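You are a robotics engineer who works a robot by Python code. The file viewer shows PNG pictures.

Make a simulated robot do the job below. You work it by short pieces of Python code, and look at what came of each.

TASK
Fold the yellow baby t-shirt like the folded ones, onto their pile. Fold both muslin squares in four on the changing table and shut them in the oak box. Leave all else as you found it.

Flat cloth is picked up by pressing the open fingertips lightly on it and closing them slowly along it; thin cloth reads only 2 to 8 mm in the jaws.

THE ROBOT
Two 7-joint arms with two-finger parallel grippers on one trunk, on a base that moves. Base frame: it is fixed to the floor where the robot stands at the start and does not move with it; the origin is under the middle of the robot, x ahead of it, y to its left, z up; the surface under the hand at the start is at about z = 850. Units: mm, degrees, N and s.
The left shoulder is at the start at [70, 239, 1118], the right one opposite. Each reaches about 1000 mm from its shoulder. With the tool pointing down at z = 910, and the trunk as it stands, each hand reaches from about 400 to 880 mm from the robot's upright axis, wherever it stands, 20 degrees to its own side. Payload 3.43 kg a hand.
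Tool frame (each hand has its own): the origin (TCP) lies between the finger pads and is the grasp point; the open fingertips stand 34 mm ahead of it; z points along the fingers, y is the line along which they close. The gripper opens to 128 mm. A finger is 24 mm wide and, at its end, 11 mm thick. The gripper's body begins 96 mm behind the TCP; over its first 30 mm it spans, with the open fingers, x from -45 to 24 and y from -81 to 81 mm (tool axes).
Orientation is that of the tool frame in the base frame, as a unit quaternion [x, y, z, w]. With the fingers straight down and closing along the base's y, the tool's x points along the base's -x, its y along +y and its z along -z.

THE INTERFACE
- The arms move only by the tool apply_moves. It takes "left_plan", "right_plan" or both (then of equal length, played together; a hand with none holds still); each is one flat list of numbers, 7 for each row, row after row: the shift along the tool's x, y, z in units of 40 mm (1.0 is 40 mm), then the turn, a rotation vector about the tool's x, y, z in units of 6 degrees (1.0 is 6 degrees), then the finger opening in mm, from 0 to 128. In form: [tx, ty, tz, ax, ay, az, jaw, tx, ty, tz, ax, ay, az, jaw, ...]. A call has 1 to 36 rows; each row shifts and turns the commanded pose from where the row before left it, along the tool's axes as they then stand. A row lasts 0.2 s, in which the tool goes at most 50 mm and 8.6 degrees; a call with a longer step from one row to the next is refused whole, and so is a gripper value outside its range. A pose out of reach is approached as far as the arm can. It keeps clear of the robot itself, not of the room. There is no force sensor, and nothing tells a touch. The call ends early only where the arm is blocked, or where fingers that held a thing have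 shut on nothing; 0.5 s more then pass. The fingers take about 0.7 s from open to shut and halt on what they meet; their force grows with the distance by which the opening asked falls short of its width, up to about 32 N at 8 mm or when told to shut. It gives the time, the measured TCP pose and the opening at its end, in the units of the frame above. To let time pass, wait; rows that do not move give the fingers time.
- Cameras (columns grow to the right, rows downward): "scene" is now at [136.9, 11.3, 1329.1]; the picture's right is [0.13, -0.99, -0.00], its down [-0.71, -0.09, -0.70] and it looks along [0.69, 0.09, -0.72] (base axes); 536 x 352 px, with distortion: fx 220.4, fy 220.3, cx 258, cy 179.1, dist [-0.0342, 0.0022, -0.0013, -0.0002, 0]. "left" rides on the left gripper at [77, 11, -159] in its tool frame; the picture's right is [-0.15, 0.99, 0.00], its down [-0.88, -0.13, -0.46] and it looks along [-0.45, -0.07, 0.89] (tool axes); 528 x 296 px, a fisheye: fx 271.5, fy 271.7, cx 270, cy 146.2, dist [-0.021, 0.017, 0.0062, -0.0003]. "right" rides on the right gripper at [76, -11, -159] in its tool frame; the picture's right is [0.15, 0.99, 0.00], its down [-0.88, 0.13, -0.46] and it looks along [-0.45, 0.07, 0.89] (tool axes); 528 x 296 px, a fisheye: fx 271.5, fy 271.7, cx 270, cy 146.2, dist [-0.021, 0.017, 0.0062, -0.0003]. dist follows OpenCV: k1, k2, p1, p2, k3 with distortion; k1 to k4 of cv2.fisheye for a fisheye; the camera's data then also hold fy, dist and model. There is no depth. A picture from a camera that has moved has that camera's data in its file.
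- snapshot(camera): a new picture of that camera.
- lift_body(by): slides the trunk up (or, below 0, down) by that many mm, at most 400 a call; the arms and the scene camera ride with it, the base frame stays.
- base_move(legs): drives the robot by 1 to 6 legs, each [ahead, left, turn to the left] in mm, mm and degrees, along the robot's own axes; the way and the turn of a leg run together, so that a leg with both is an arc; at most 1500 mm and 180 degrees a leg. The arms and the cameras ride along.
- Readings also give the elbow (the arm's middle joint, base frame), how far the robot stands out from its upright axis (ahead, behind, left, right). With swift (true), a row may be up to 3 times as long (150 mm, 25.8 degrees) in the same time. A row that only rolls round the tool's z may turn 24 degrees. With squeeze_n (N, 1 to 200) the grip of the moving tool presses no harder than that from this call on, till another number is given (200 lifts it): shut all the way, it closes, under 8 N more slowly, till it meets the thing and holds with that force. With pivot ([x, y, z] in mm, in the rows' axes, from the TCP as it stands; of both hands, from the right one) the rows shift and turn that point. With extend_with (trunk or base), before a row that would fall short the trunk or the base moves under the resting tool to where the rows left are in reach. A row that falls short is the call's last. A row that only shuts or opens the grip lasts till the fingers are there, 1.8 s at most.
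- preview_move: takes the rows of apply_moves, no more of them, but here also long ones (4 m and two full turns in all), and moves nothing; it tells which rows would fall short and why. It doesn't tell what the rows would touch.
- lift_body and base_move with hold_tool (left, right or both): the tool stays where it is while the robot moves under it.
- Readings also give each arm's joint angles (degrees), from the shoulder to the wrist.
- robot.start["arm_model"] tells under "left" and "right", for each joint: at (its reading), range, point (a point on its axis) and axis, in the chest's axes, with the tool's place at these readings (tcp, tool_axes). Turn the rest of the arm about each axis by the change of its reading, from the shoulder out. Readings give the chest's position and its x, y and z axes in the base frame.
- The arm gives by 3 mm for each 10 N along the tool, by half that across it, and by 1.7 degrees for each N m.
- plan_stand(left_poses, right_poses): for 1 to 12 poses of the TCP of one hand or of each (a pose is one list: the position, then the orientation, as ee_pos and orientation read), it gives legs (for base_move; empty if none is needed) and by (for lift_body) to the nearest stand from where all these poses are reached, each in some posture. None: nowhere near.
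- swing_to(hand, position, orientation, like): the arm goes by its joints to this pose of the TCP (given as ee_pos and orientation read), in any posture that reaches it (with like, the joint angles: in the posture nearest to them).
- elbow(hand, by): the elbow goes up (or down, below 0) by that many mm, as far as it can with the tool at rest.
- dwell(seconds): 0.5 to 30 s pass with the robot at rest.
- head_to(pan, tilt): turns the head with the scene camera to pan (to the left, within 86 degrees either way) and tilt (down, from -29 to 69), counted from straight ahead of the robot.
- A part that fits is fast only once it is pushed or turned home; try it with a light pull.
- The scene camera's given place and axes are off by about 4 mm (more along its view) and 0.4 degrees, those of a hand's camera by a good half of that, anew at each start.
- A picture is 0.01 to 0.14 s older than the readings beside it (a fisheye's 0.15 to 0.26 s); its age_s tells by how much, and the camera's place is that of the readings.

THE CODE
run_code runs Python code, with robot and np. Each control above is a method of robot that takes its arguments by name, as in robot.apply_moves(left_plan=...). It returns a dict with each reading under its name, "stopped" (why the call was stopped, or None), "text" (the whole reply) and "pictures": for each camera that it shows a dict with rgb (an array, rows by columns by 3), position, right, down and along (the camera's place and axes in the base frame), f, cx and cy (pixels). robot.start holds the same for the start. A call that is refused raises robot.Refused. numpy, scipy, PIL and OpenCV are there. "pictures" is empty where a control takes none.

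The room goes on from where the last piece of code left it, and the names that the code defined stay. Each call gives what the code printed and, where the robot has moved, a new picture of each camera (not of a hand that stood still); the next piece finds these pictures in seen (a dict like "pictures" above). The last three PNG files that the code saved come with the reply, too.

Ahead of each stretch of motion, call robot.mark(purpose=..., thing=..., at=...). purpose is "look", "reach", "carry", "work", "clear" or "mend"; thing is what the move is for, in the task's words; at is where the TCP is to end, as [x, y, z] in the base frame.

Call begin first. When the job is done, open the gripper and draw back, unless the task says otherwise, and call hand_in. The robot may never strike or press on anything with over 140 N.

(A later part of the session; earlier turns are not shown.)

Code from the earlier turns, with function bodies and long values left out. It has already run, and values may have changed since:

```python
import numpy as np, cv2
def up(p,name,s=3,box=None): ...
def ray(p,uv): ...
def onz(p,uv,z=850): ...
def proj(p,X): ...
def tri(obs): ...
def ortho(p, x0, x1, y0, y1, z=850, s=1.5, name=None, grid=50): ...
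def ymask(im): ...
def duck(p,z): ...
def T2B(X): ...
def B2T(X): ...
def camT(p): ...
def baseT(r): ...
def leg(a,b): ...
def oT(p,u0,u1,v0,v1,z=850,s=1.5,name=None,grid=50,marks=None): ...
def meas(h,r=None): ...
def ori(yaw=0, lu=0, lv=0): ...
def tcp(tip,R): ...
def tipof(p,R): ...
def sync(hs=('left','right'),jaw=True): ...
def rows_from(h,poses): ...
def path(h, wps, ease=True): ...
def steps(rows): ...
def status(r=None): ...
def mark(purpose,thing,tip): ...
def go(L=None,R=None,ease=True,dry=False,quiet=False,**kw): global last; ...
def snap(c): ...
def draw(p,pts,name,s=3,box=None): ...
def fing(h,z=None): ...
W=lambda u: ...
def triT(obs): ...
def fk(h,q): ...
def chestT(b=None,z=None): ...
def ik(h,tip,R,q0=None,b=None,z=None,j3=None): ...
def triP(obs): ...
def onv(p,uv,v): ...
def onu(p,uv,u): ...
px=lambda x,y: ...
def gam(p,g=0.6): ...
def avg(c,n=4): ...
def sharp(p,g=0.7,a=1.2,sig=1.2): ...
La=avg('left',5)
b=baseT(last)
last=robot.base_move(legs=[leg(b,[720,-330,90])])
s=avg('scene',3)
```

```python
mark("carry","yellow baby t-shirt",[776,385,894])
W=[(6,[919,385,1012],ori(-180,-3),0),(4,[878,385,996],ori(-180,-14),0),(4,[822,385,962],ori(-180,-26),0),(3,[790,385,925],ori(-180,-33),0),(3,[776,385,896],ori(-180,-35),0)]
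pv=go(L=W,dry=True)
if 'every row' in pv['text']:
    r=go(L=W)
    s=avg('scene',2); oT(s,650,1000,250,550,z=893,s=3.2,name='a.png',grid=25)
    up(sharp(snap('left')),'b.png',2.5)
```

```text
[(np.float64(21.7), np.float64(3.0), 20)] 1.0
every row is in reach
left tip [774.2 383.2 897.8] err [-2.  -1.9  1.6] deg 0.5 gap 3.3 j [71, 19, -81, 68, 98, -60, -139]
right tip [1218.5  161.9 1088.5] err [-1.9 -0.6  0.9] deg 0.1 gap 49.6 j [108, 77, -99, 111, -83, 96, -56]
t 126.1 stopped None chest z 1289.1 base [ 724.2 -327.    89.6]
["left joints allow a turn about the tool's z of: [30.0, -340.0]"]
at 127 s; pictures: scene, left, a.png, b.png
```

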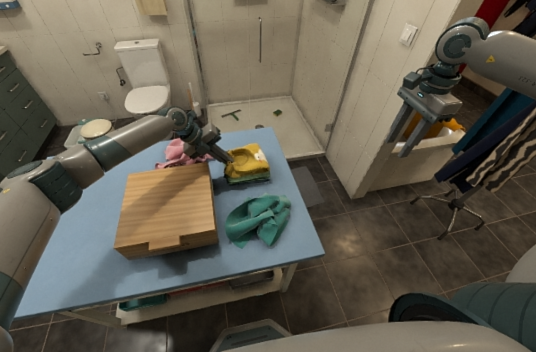

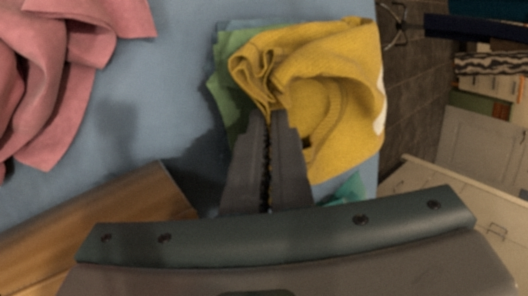

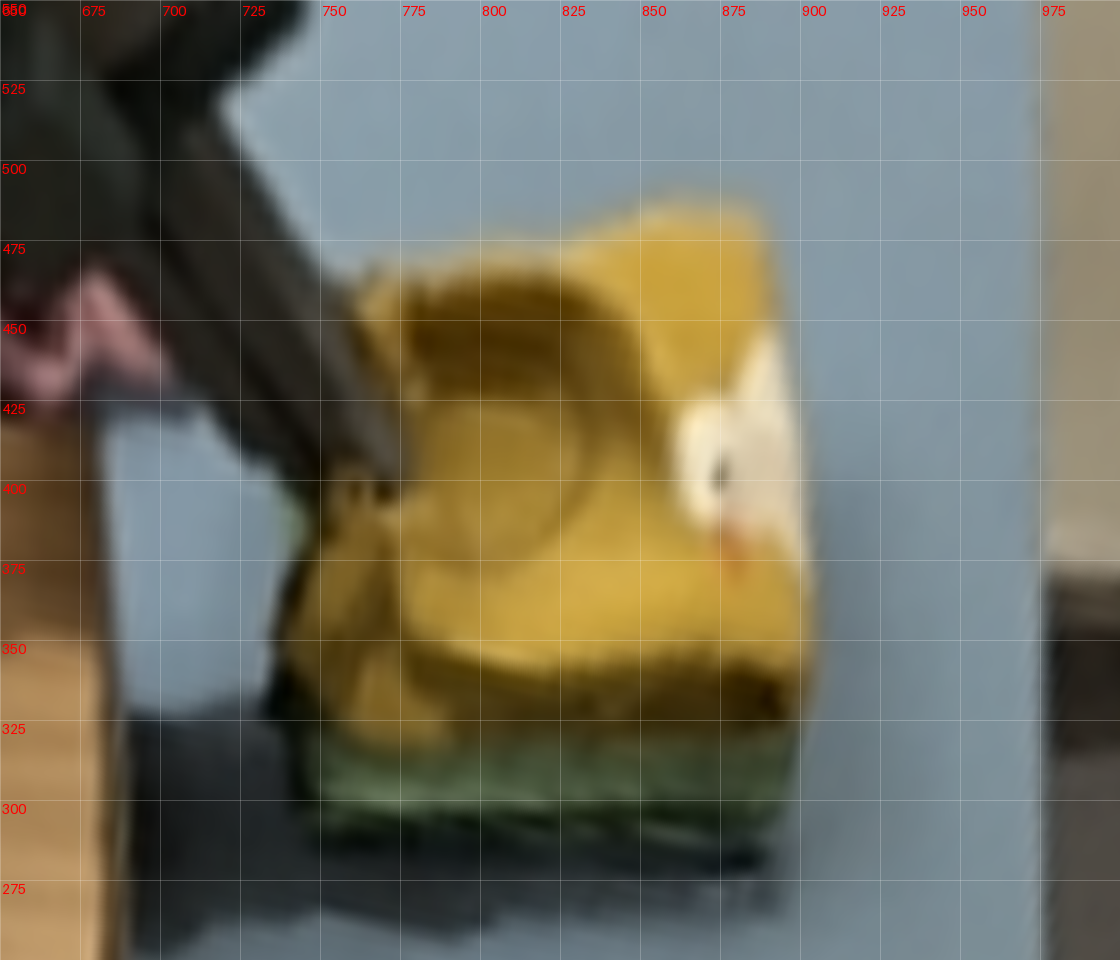

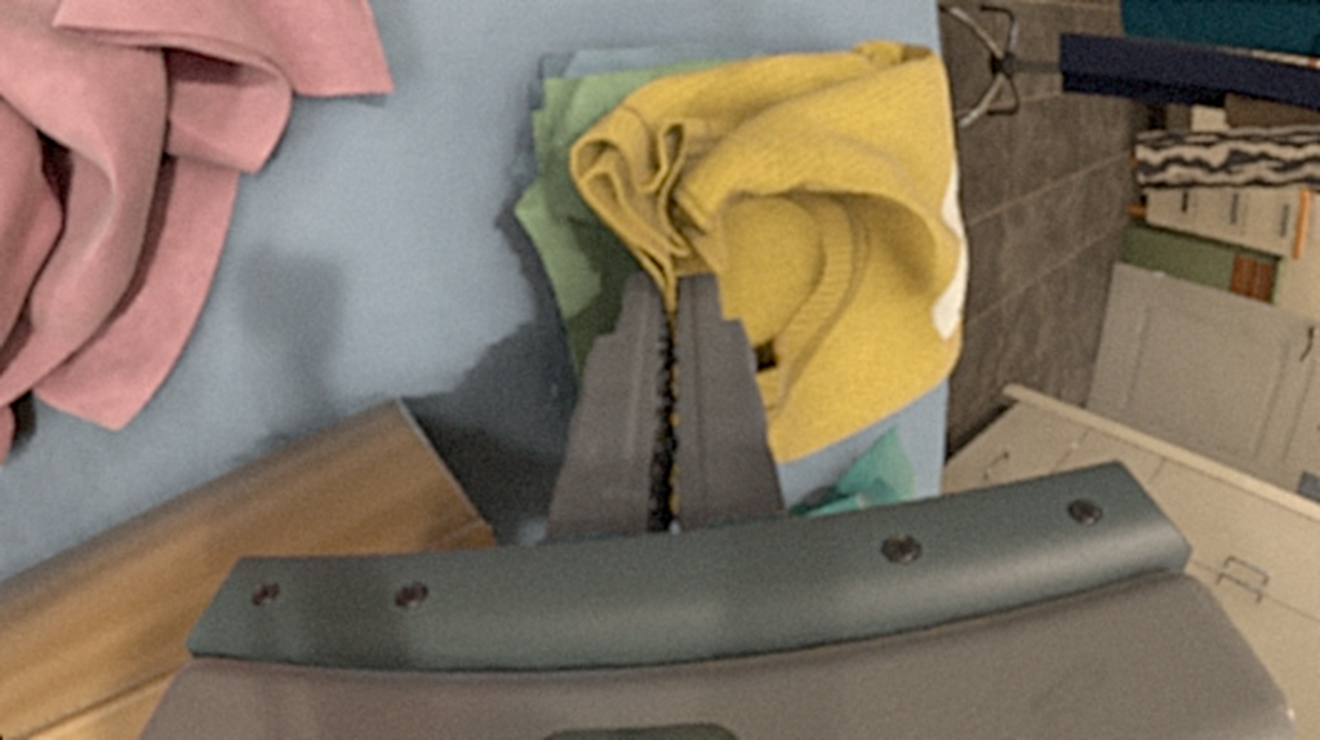

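```python
mark("clear","yellow baby t-shirt",[725,385,985])
r=go(L=[(2,[770,385,896],None,0),(2,[765,385,895],None,18),(1,None,None,18),(4,[738,385,925],None,18),(4,[725,385,985],ori(-180,-20),18)])
s=avg('scene',2); oT(s,650,1000,250,550,z=893,s=3.2,name='a.png',grid=25)
up(sharp(snap('left')),'b.png',4,(160,0,460,220))
up(sharp(s),'c.png',14,(205,125,295,200))
```

```text
left tip [724.6 384.9 984.7] err [-0.5 -0.  -0.3] deg 0.3 gap 18.1 j [84, 19, -86, 73, 96, -74, -128]
right tip [1218.6  162.4 1088.2] err [-1.8 -0.2  0.6] deg 0.1 gap 49.6 j [108, 77, -99, 111, -83, 96, -56]
t 131.5 stopped None chest z 1288.5 base [ 724.2 -327.    89.6]
["left joints allow a turn about the tool's z of: [40.0, -330.0]"]
at 131 s; pictures: scene, left, a.png, b.png, c.png
```

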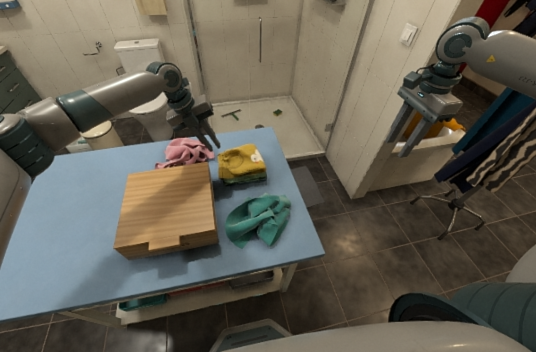

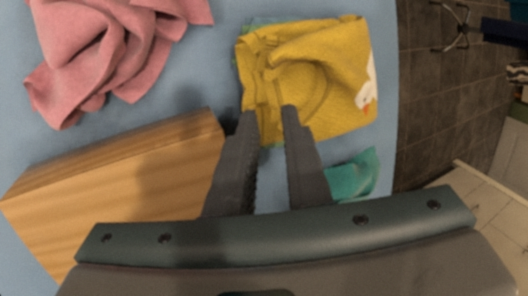

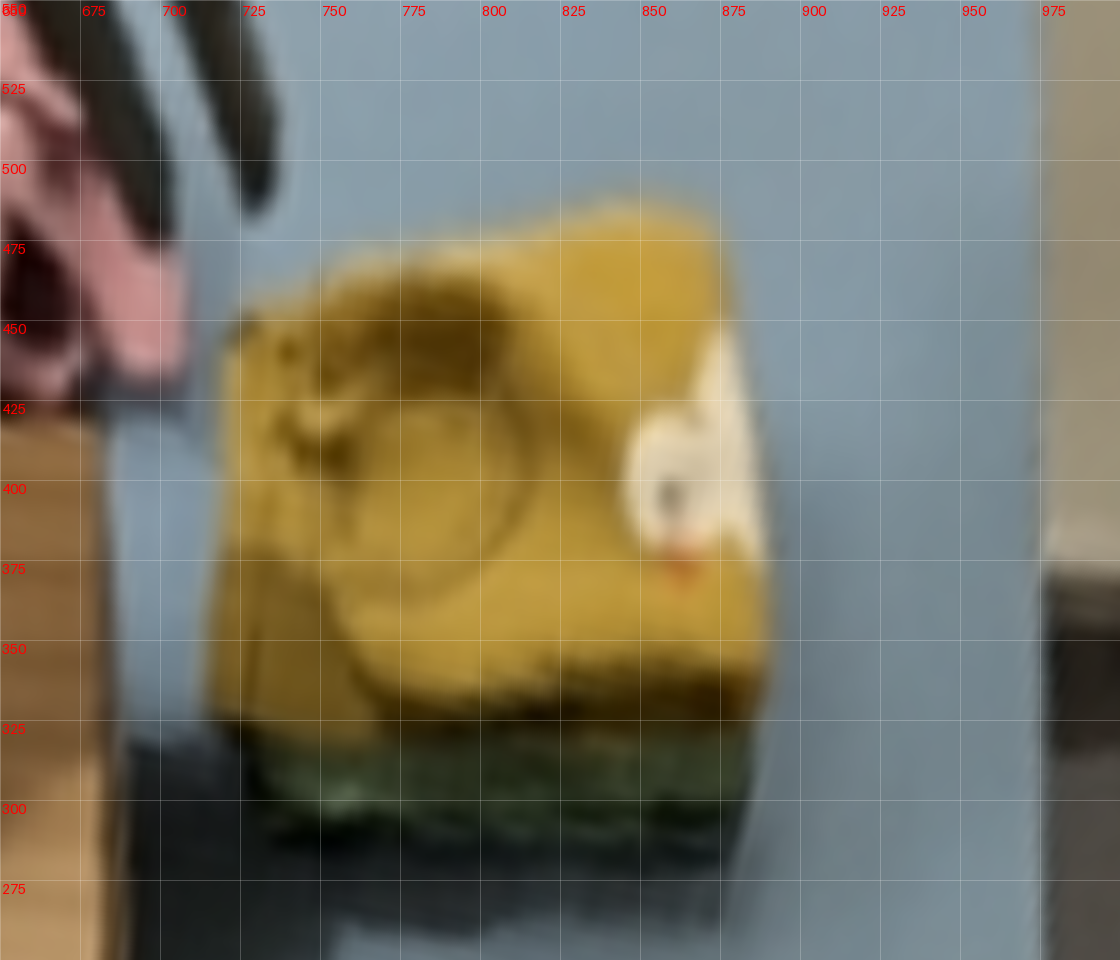

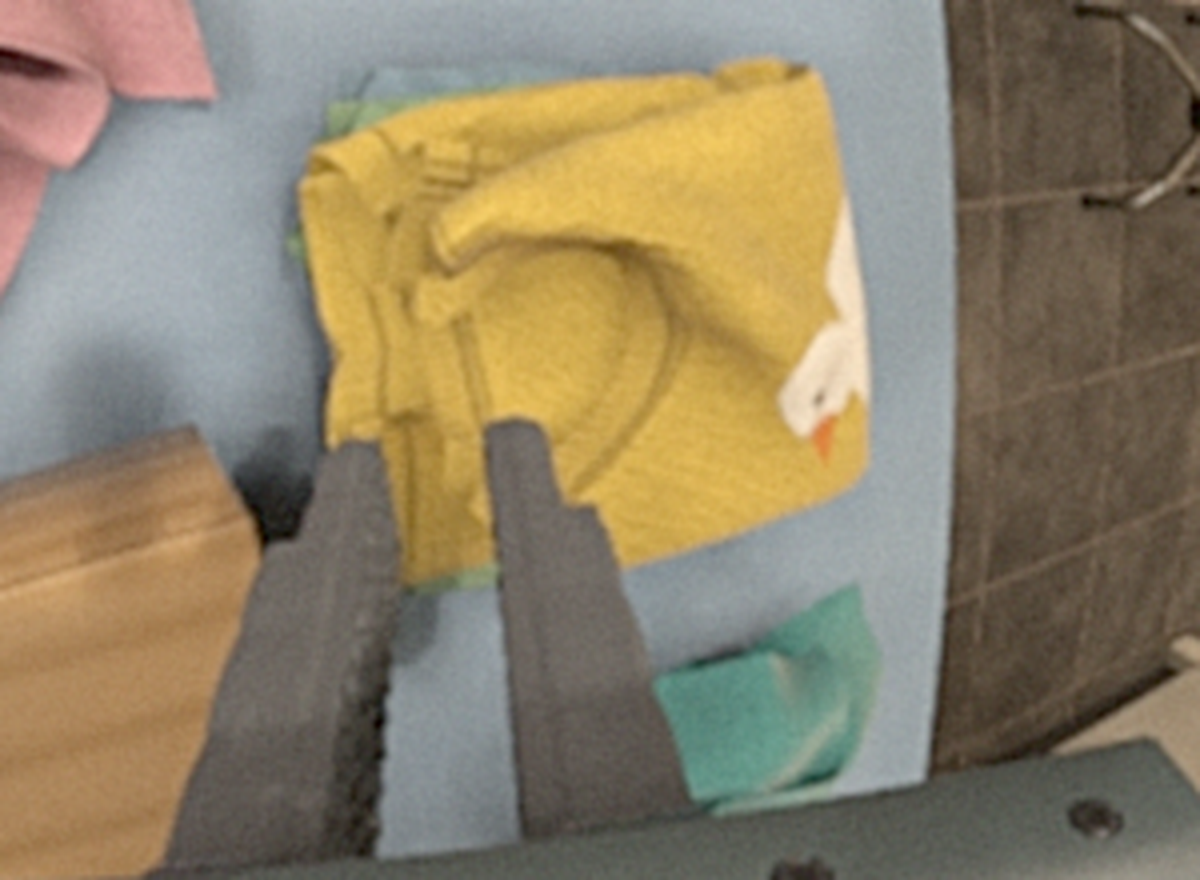

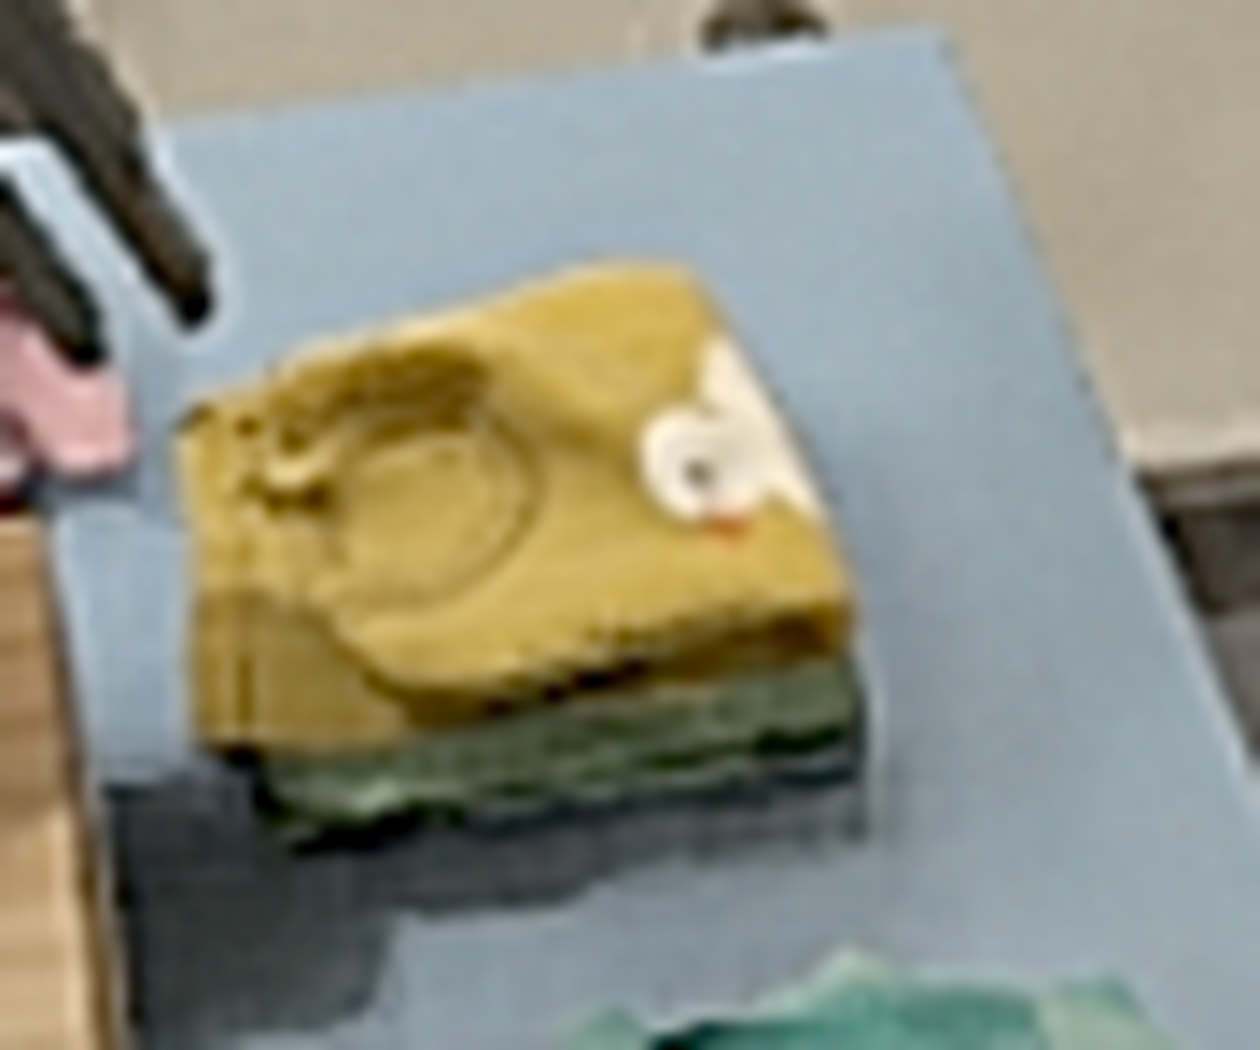

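```python
La=avg('left',4); Sa=avg('scene',4)
lp=lambda x,y:(160+x/4-.5,y/4-.5); sp=lambda x,y:(205+x/14-.5,125+y/14-.5)
for n,a,b in(('eye',lp(820,398),sp(697,470)),('beak',lp(826,462),sp(745,535)),('neck bottom',lp(682,325),sp(543,470)),('far collar tip',lp(440,310),sp(290,470)),('shoulder end',lp(440,245),sp(275,400)),('hem far',lp(305,175),sp(185,425)),('fold far corner',lp(815,70),sp(690,275)),('fold near',lp(866,475),sp(848,605))):
    print(n,triP([(La,a),(Sa,b)]))
oT(sharp(La),680,940,280,500,z=905,s=5,name='a.png',grid=25)
oT(sharp(Sa),680,940,260,500,z=905,s=5,name='b.png',grid=25)
```

```text
eye (array([854. , 359.2, 933. ]), [array([-2. ,  0.8]), array([ 0.5, -0.5])])
beak (array([860.9, 336.8, 928.7]), [array([-1. ,  0.4]), array([ 0.3, -0.2])])
neck bottom (array([817.8, 383.8, 917.1]), [array([-2.6,  1.1]), array([ 0.6, -0.5])])
far collar tip (array([751.5, 400.8, 913. ]), [array([-1.8,  0.7]), array([ 0.5, -0.2])])
shoulder end (array([750.8, 418.9, 922.2]), [array([-2.1,  0.9]), array([ 0.5, -0.3])])
hem far (array([725.9, 439.9, 898.3]), [array([-2.5,  1. ]), array([ 0.6, -0.3])])
fold far corner (array([870.7, 451.3, 917.6]), [array([-2.3,  1. ]), array([ 0.5, -0.6])])
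fold near (array([886. , 321.2, 915.7]), [array([-2.4,  0.9]), array([ 0.7, -0.7])])
at 131 s; pictures: a.png, b.png
```

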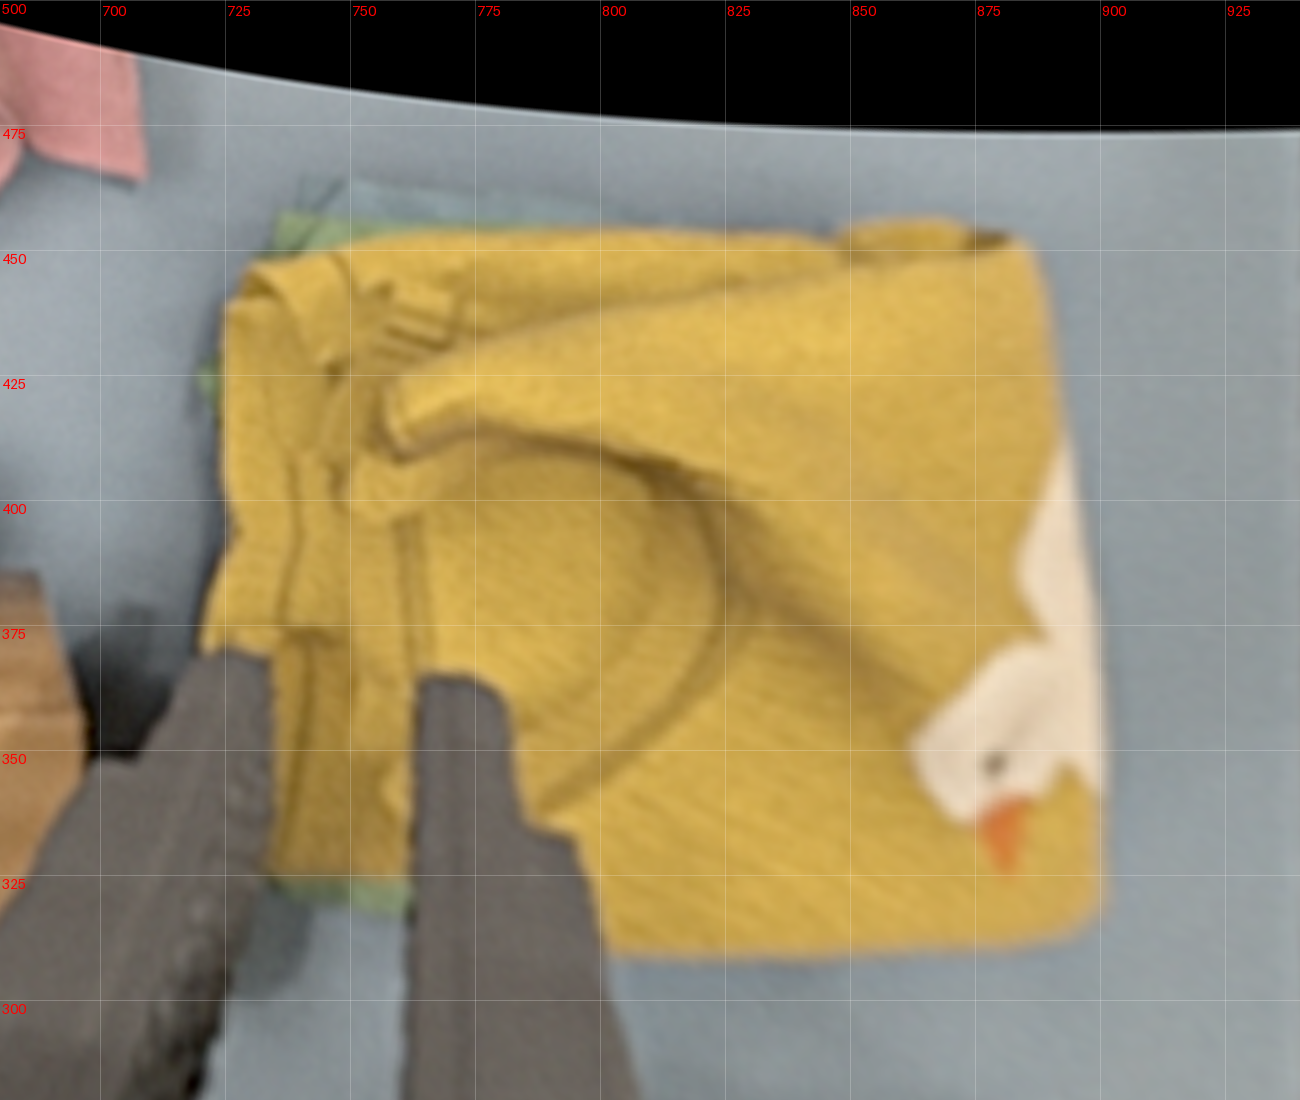

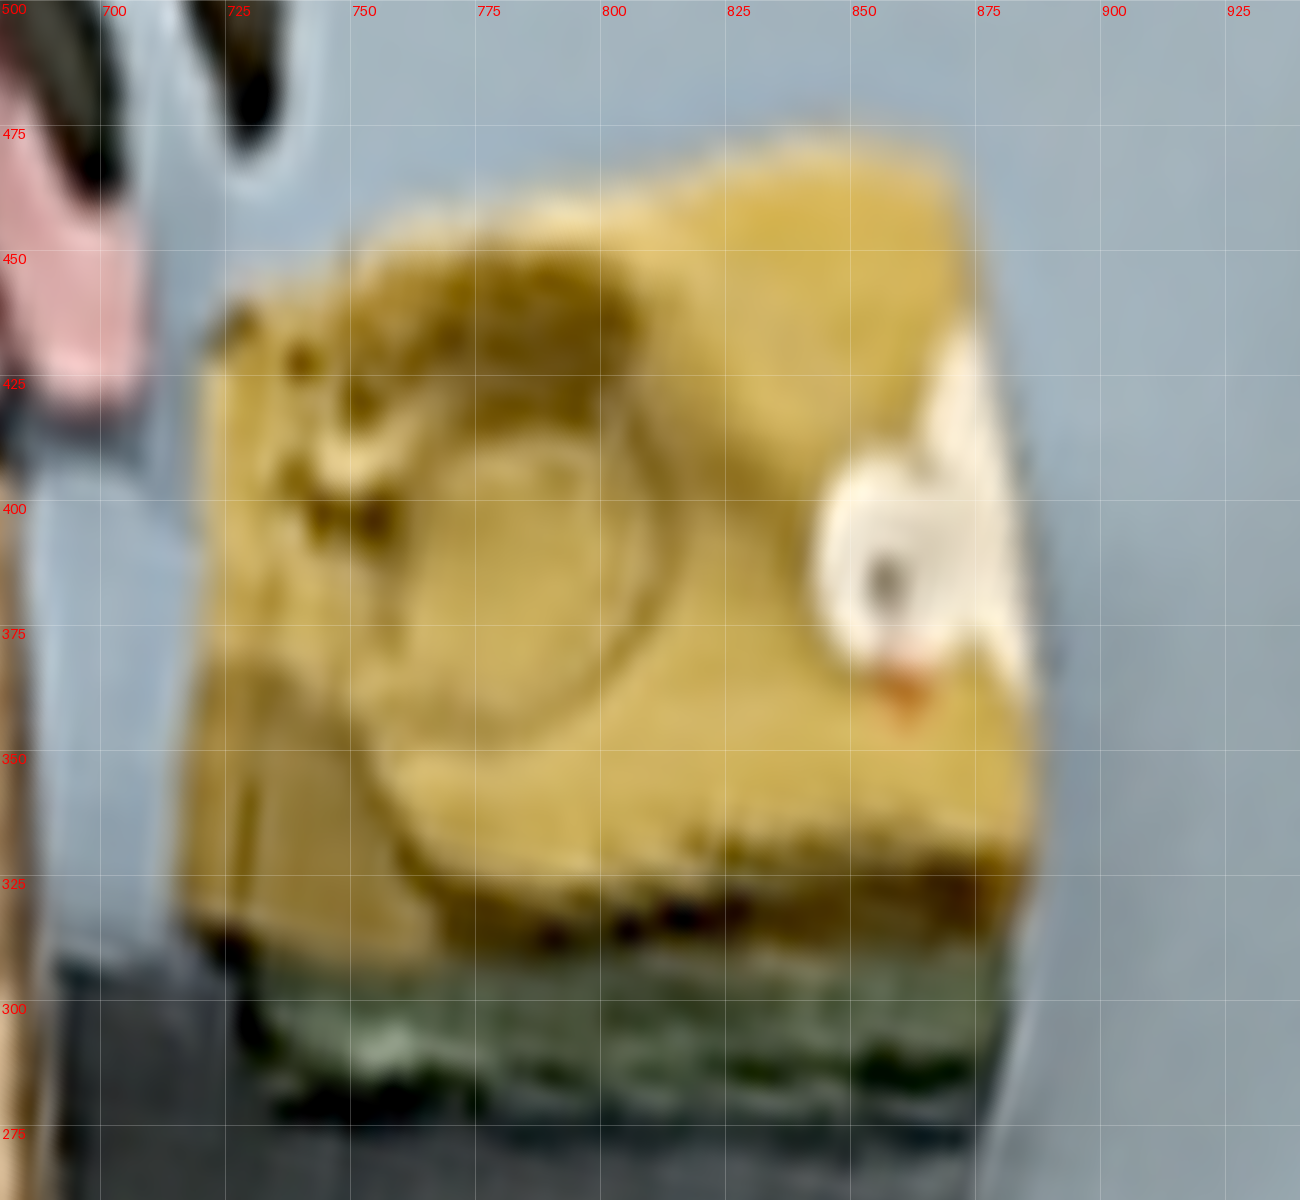

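```python
mark("work","yellow baby t-shirt",[781,438,895])
r=go(L=[(5,[783,388,945],ori(-180,0),30),(2,[783,391,922],None,None),(3,[783,412,918],None,None),(3,[782,431,905],None,None),(2,[781,437,895],None,None),(1,None,None,None),(3,[778,432,935],None,None),(3,[750,400,990],None,None)])
La=avg('left',3); Sa=avg('scene',3)
oT(sharp(La),680,940,280,500,z=905,s=5,name='a.png',grid=25)
oT(sharp(Sa),680,940,260,500,z=905,s=5,name='b.png',grid=25)
```

```text
left tip [749.3 400.  989.5] err [-0.8 -0.1 -0.5] deg 0.2 gap 30.0 j [89, 4, -93, 57, 91, -86, -126]
right tip [1218.9  162.4 1088. ] err [-1.5 -0.2  0.4] deg 0.1 gap 49.6 j [108, 77, -99, 111, -83, 96, -56]
t 136.4 stopped None chest z 1287.9 base [ 724.2 -327.    89.6]
["left joints allow a turn about the tool's z of: [40.0, -300.0]"]
at 136 s; pictures: scene, left, a.png, b.png
```

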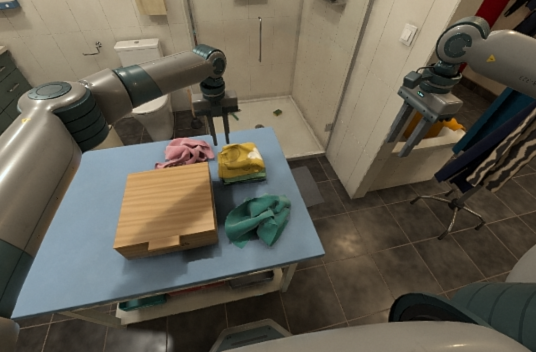

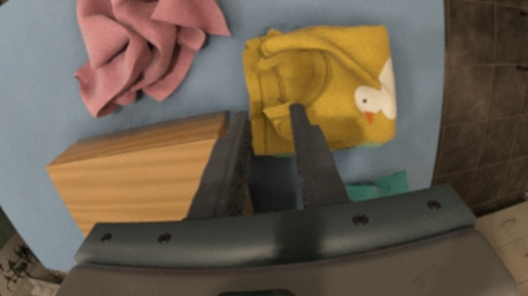

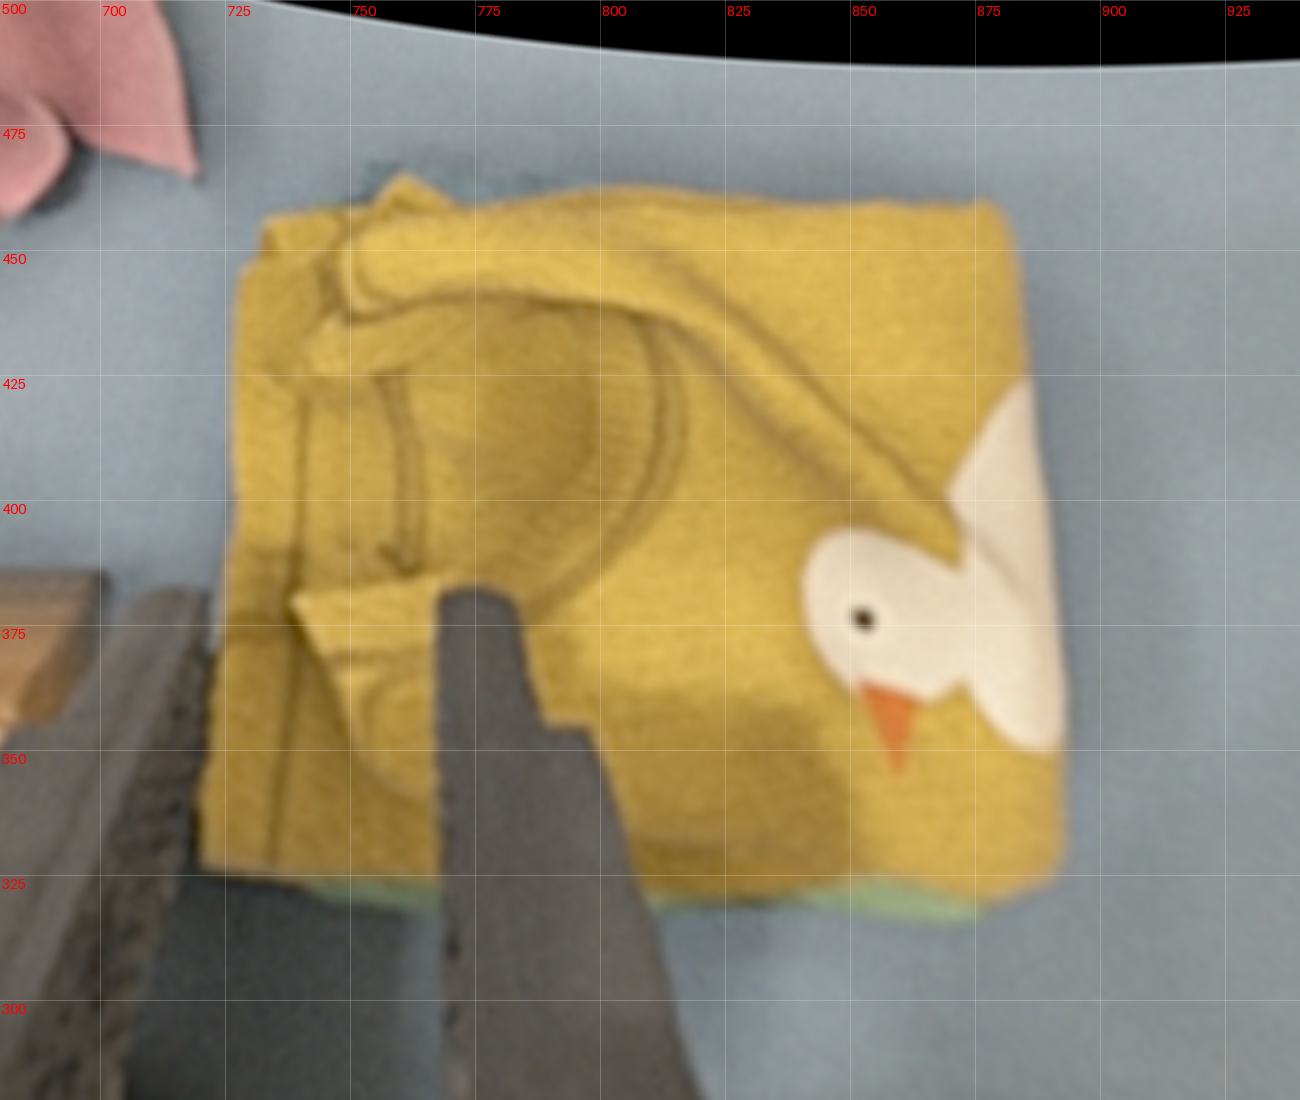

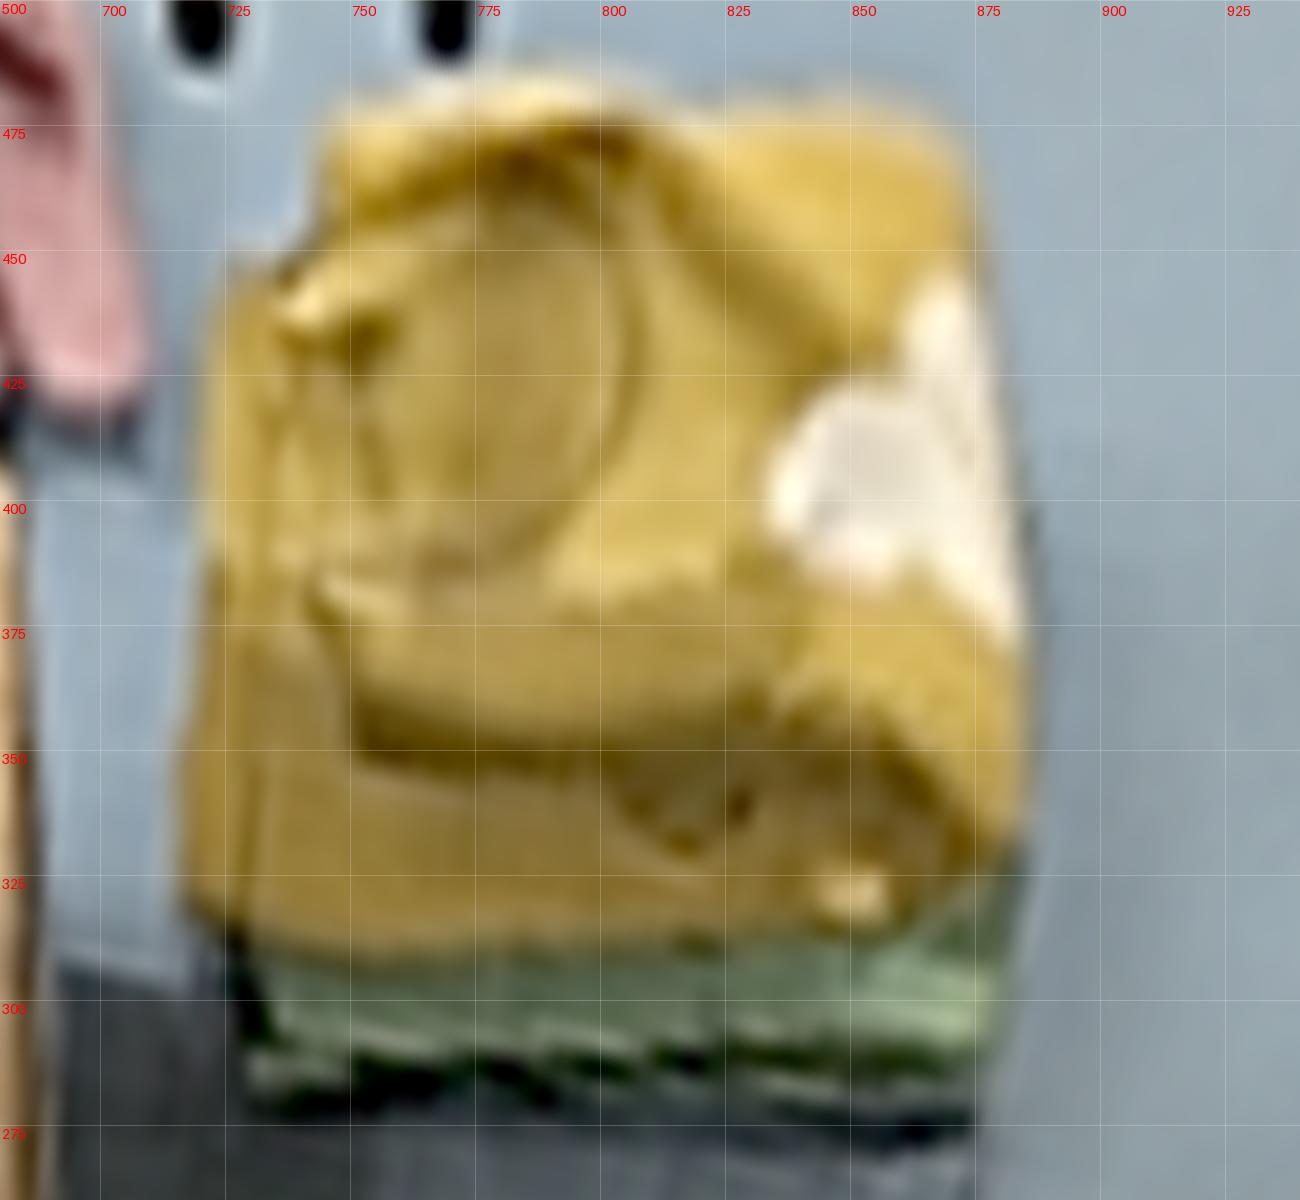

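```python
mark("mend","yellow baby t-shirt",[766,406,891])
r=go(L=[(11,[768,405,950],ori(-90,0,-2.5),86)])
La=avg('left',3)
draw(sharp(La),np.r_[fing('left',900)],'a.png',4,(130,0,420,210))
oT(sharp(La),680,940,280,500,z=910,s=5,name='b.png',grid=25)
```

```text
left tip [767.4 405.1 949.8] err [-0.7 -0.  -0.2] deg 0.3 gap 85.8 j [87, 2, -96, 56, 88, -81, -35]
right tip [1218.6  162.3 1088.1] err [-1.8 -0.3  0.5] deg 0.1 gap 49.6 j [108, 77, -99, 111, -83, 96, -56]
t 139.1 stopped None chest z 1289.6 base [ 724.2 -327.    89.6]
["left joints allow a turn about the tool's z of: [130.0, -200.0]"]
at 139 s; pictures: scene, left, a.png, b.png
```

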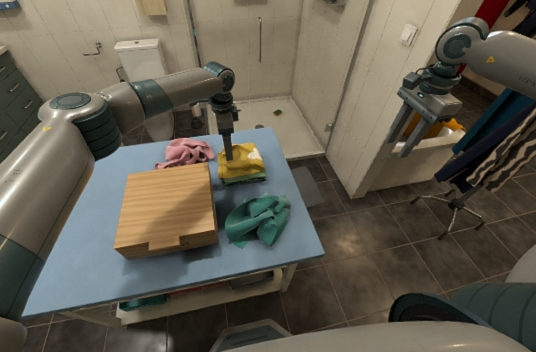

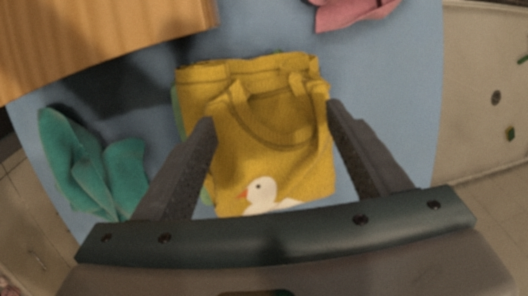

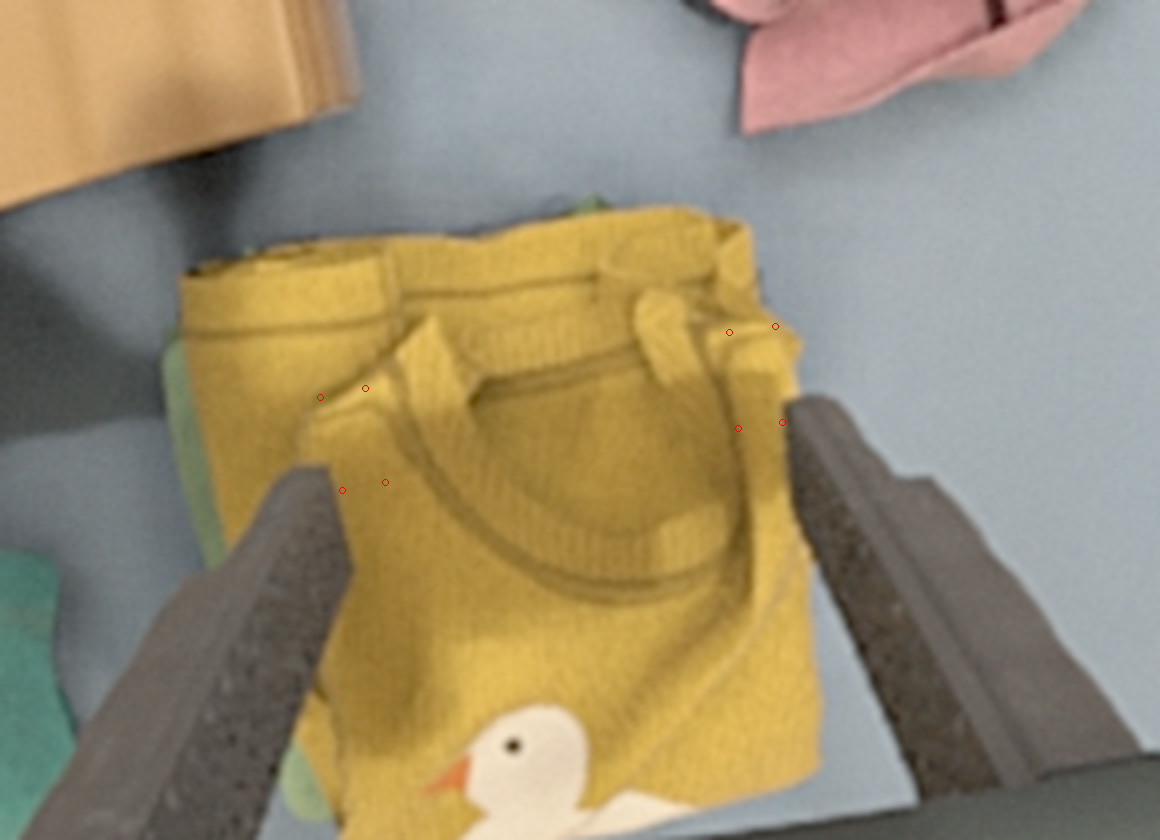

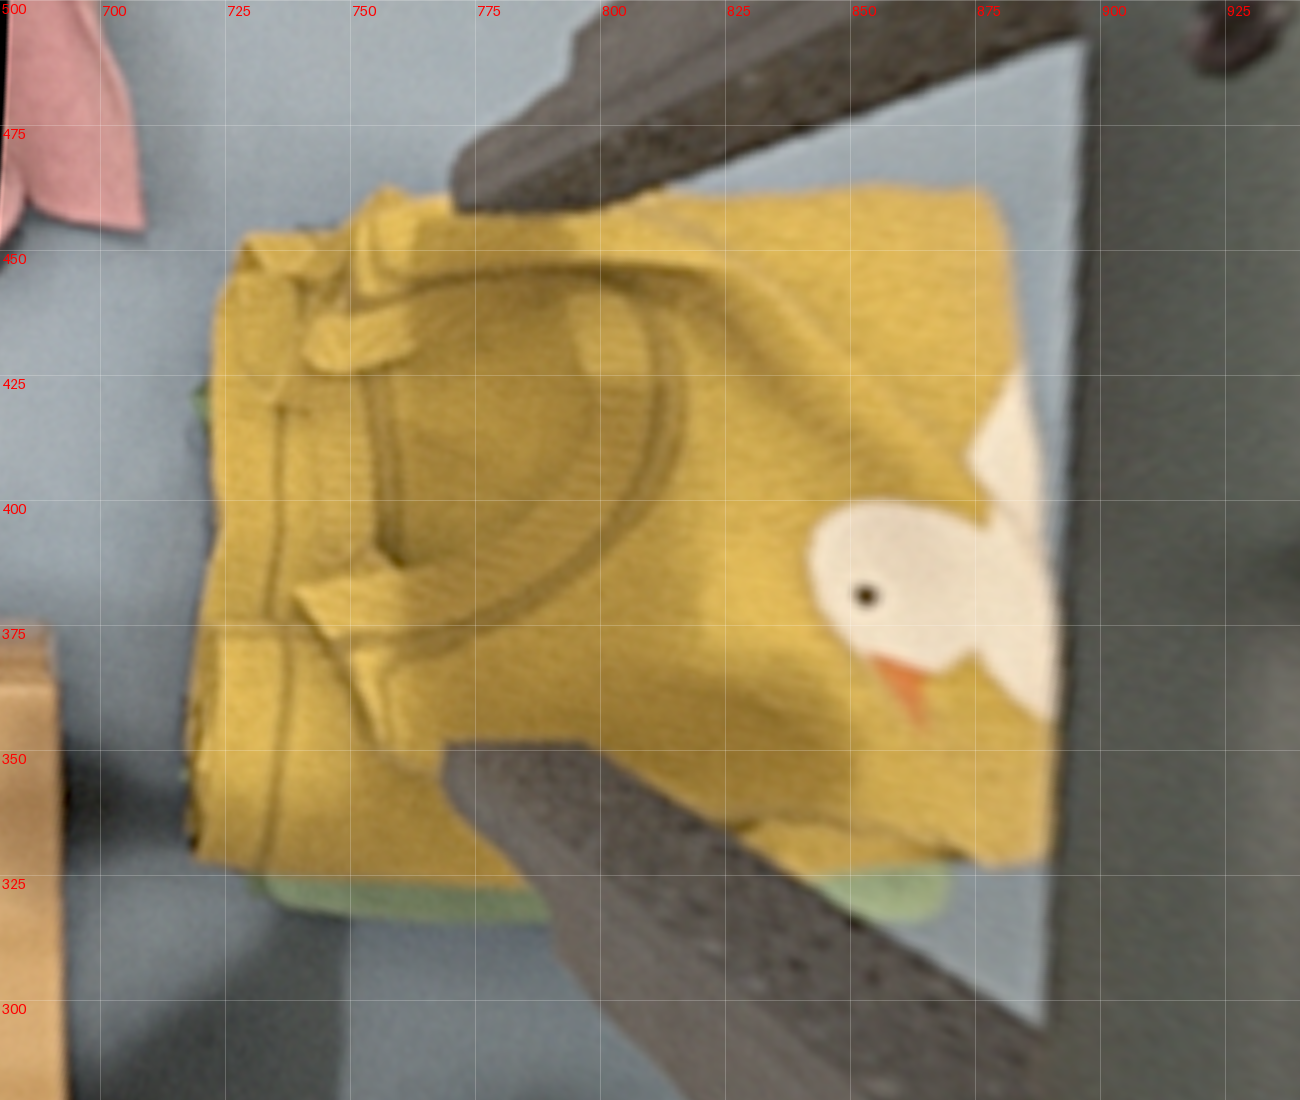

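```python
r=go(L=[(3,[769,404,925],ori(-90,0,-7),62),(3,[768,403,904],None,68),(6,[758,393,894],ori(-90,0,-2),108),(2,[756,393,890],None,108)])
La=avg('left',3)
draw(sharp(La),[],'a.png',4,(110,0,440,210))
```

```text
left tip [759.2 393.1 898.1] err [2.7 0.4 8.1] deg 1.0 gap 107.3 j [83, 3, -98, 57, 88, -78, -35]
right tip [1218.8  161.7 1088.3] err [-1.6 -0.9  0.7] deg 0.1 gap 49.6 j [108, 77, -99, 111, -83, 96, -56]
t 142.1 stopped None chest z 1289.4 base [ 724.3 -327.    89.5]
["left joints allow a turn about the tool's z of: [130.0, -210.0]"]
at 143 s; pictures: scene, left, a.png
```

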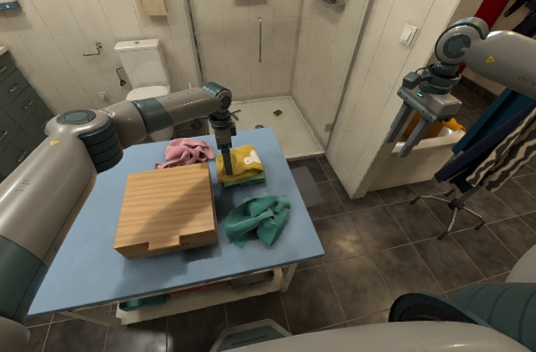

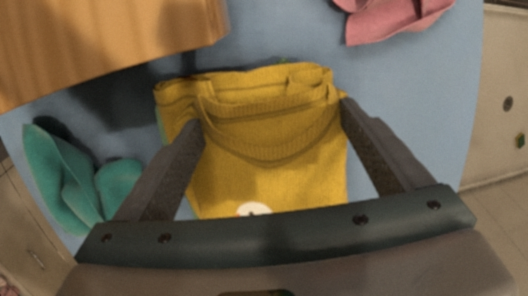

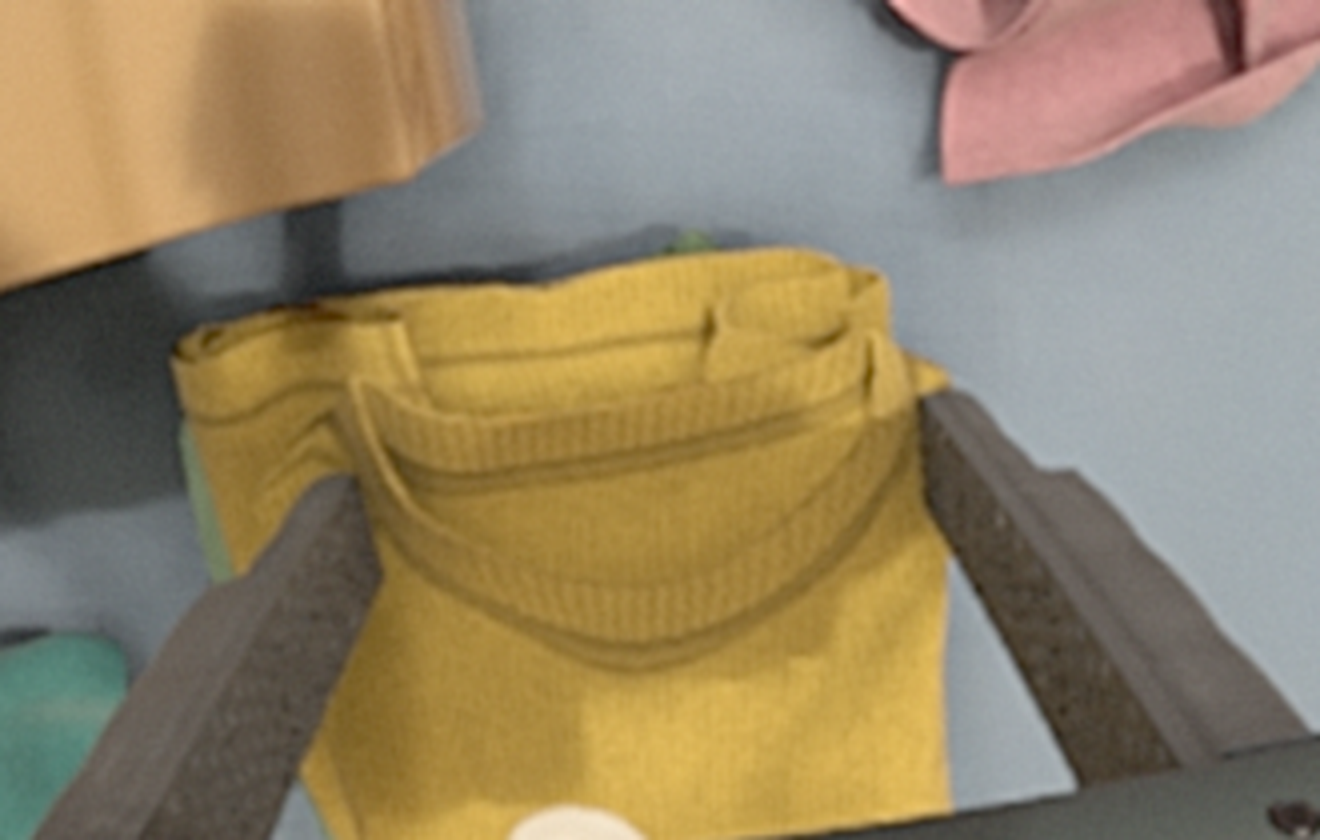

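```python
r=go(L=[(2,[757,393,912],None,None),(4,[790,390,968],ori(-90),80)])
La=avg('left',3); Sa=avg('scene',3)
oT(sharp(La),680,940,280,500,z=910,s=5,name='a.png',grid=25)
oT(sharp(Sa),680,940,260,500,z=910,s=5,name='b.png',grid=25)
```

```text
left tip [789.3 389.6 968.5] err [-0.8 -0.5  0.5] deg 0.4 gap 80.3 j [88, -1, -96, 55, 92, -84, -34]
right tip [1218.4  162.3 1088.5] err [-2.1 -0.3  0.9] deg 0.3 gap 49.6 j [108, 77, -99, 111, -83, 96, -56]
t 144.6 stopped None chest z 1287.9 base [ 724.3 -327.    89.6]
["left joints allow a turn about the tool's z of: [130.0, -210.0]"]
at 145 s; pictures: scene, left, a.png, b.png
```

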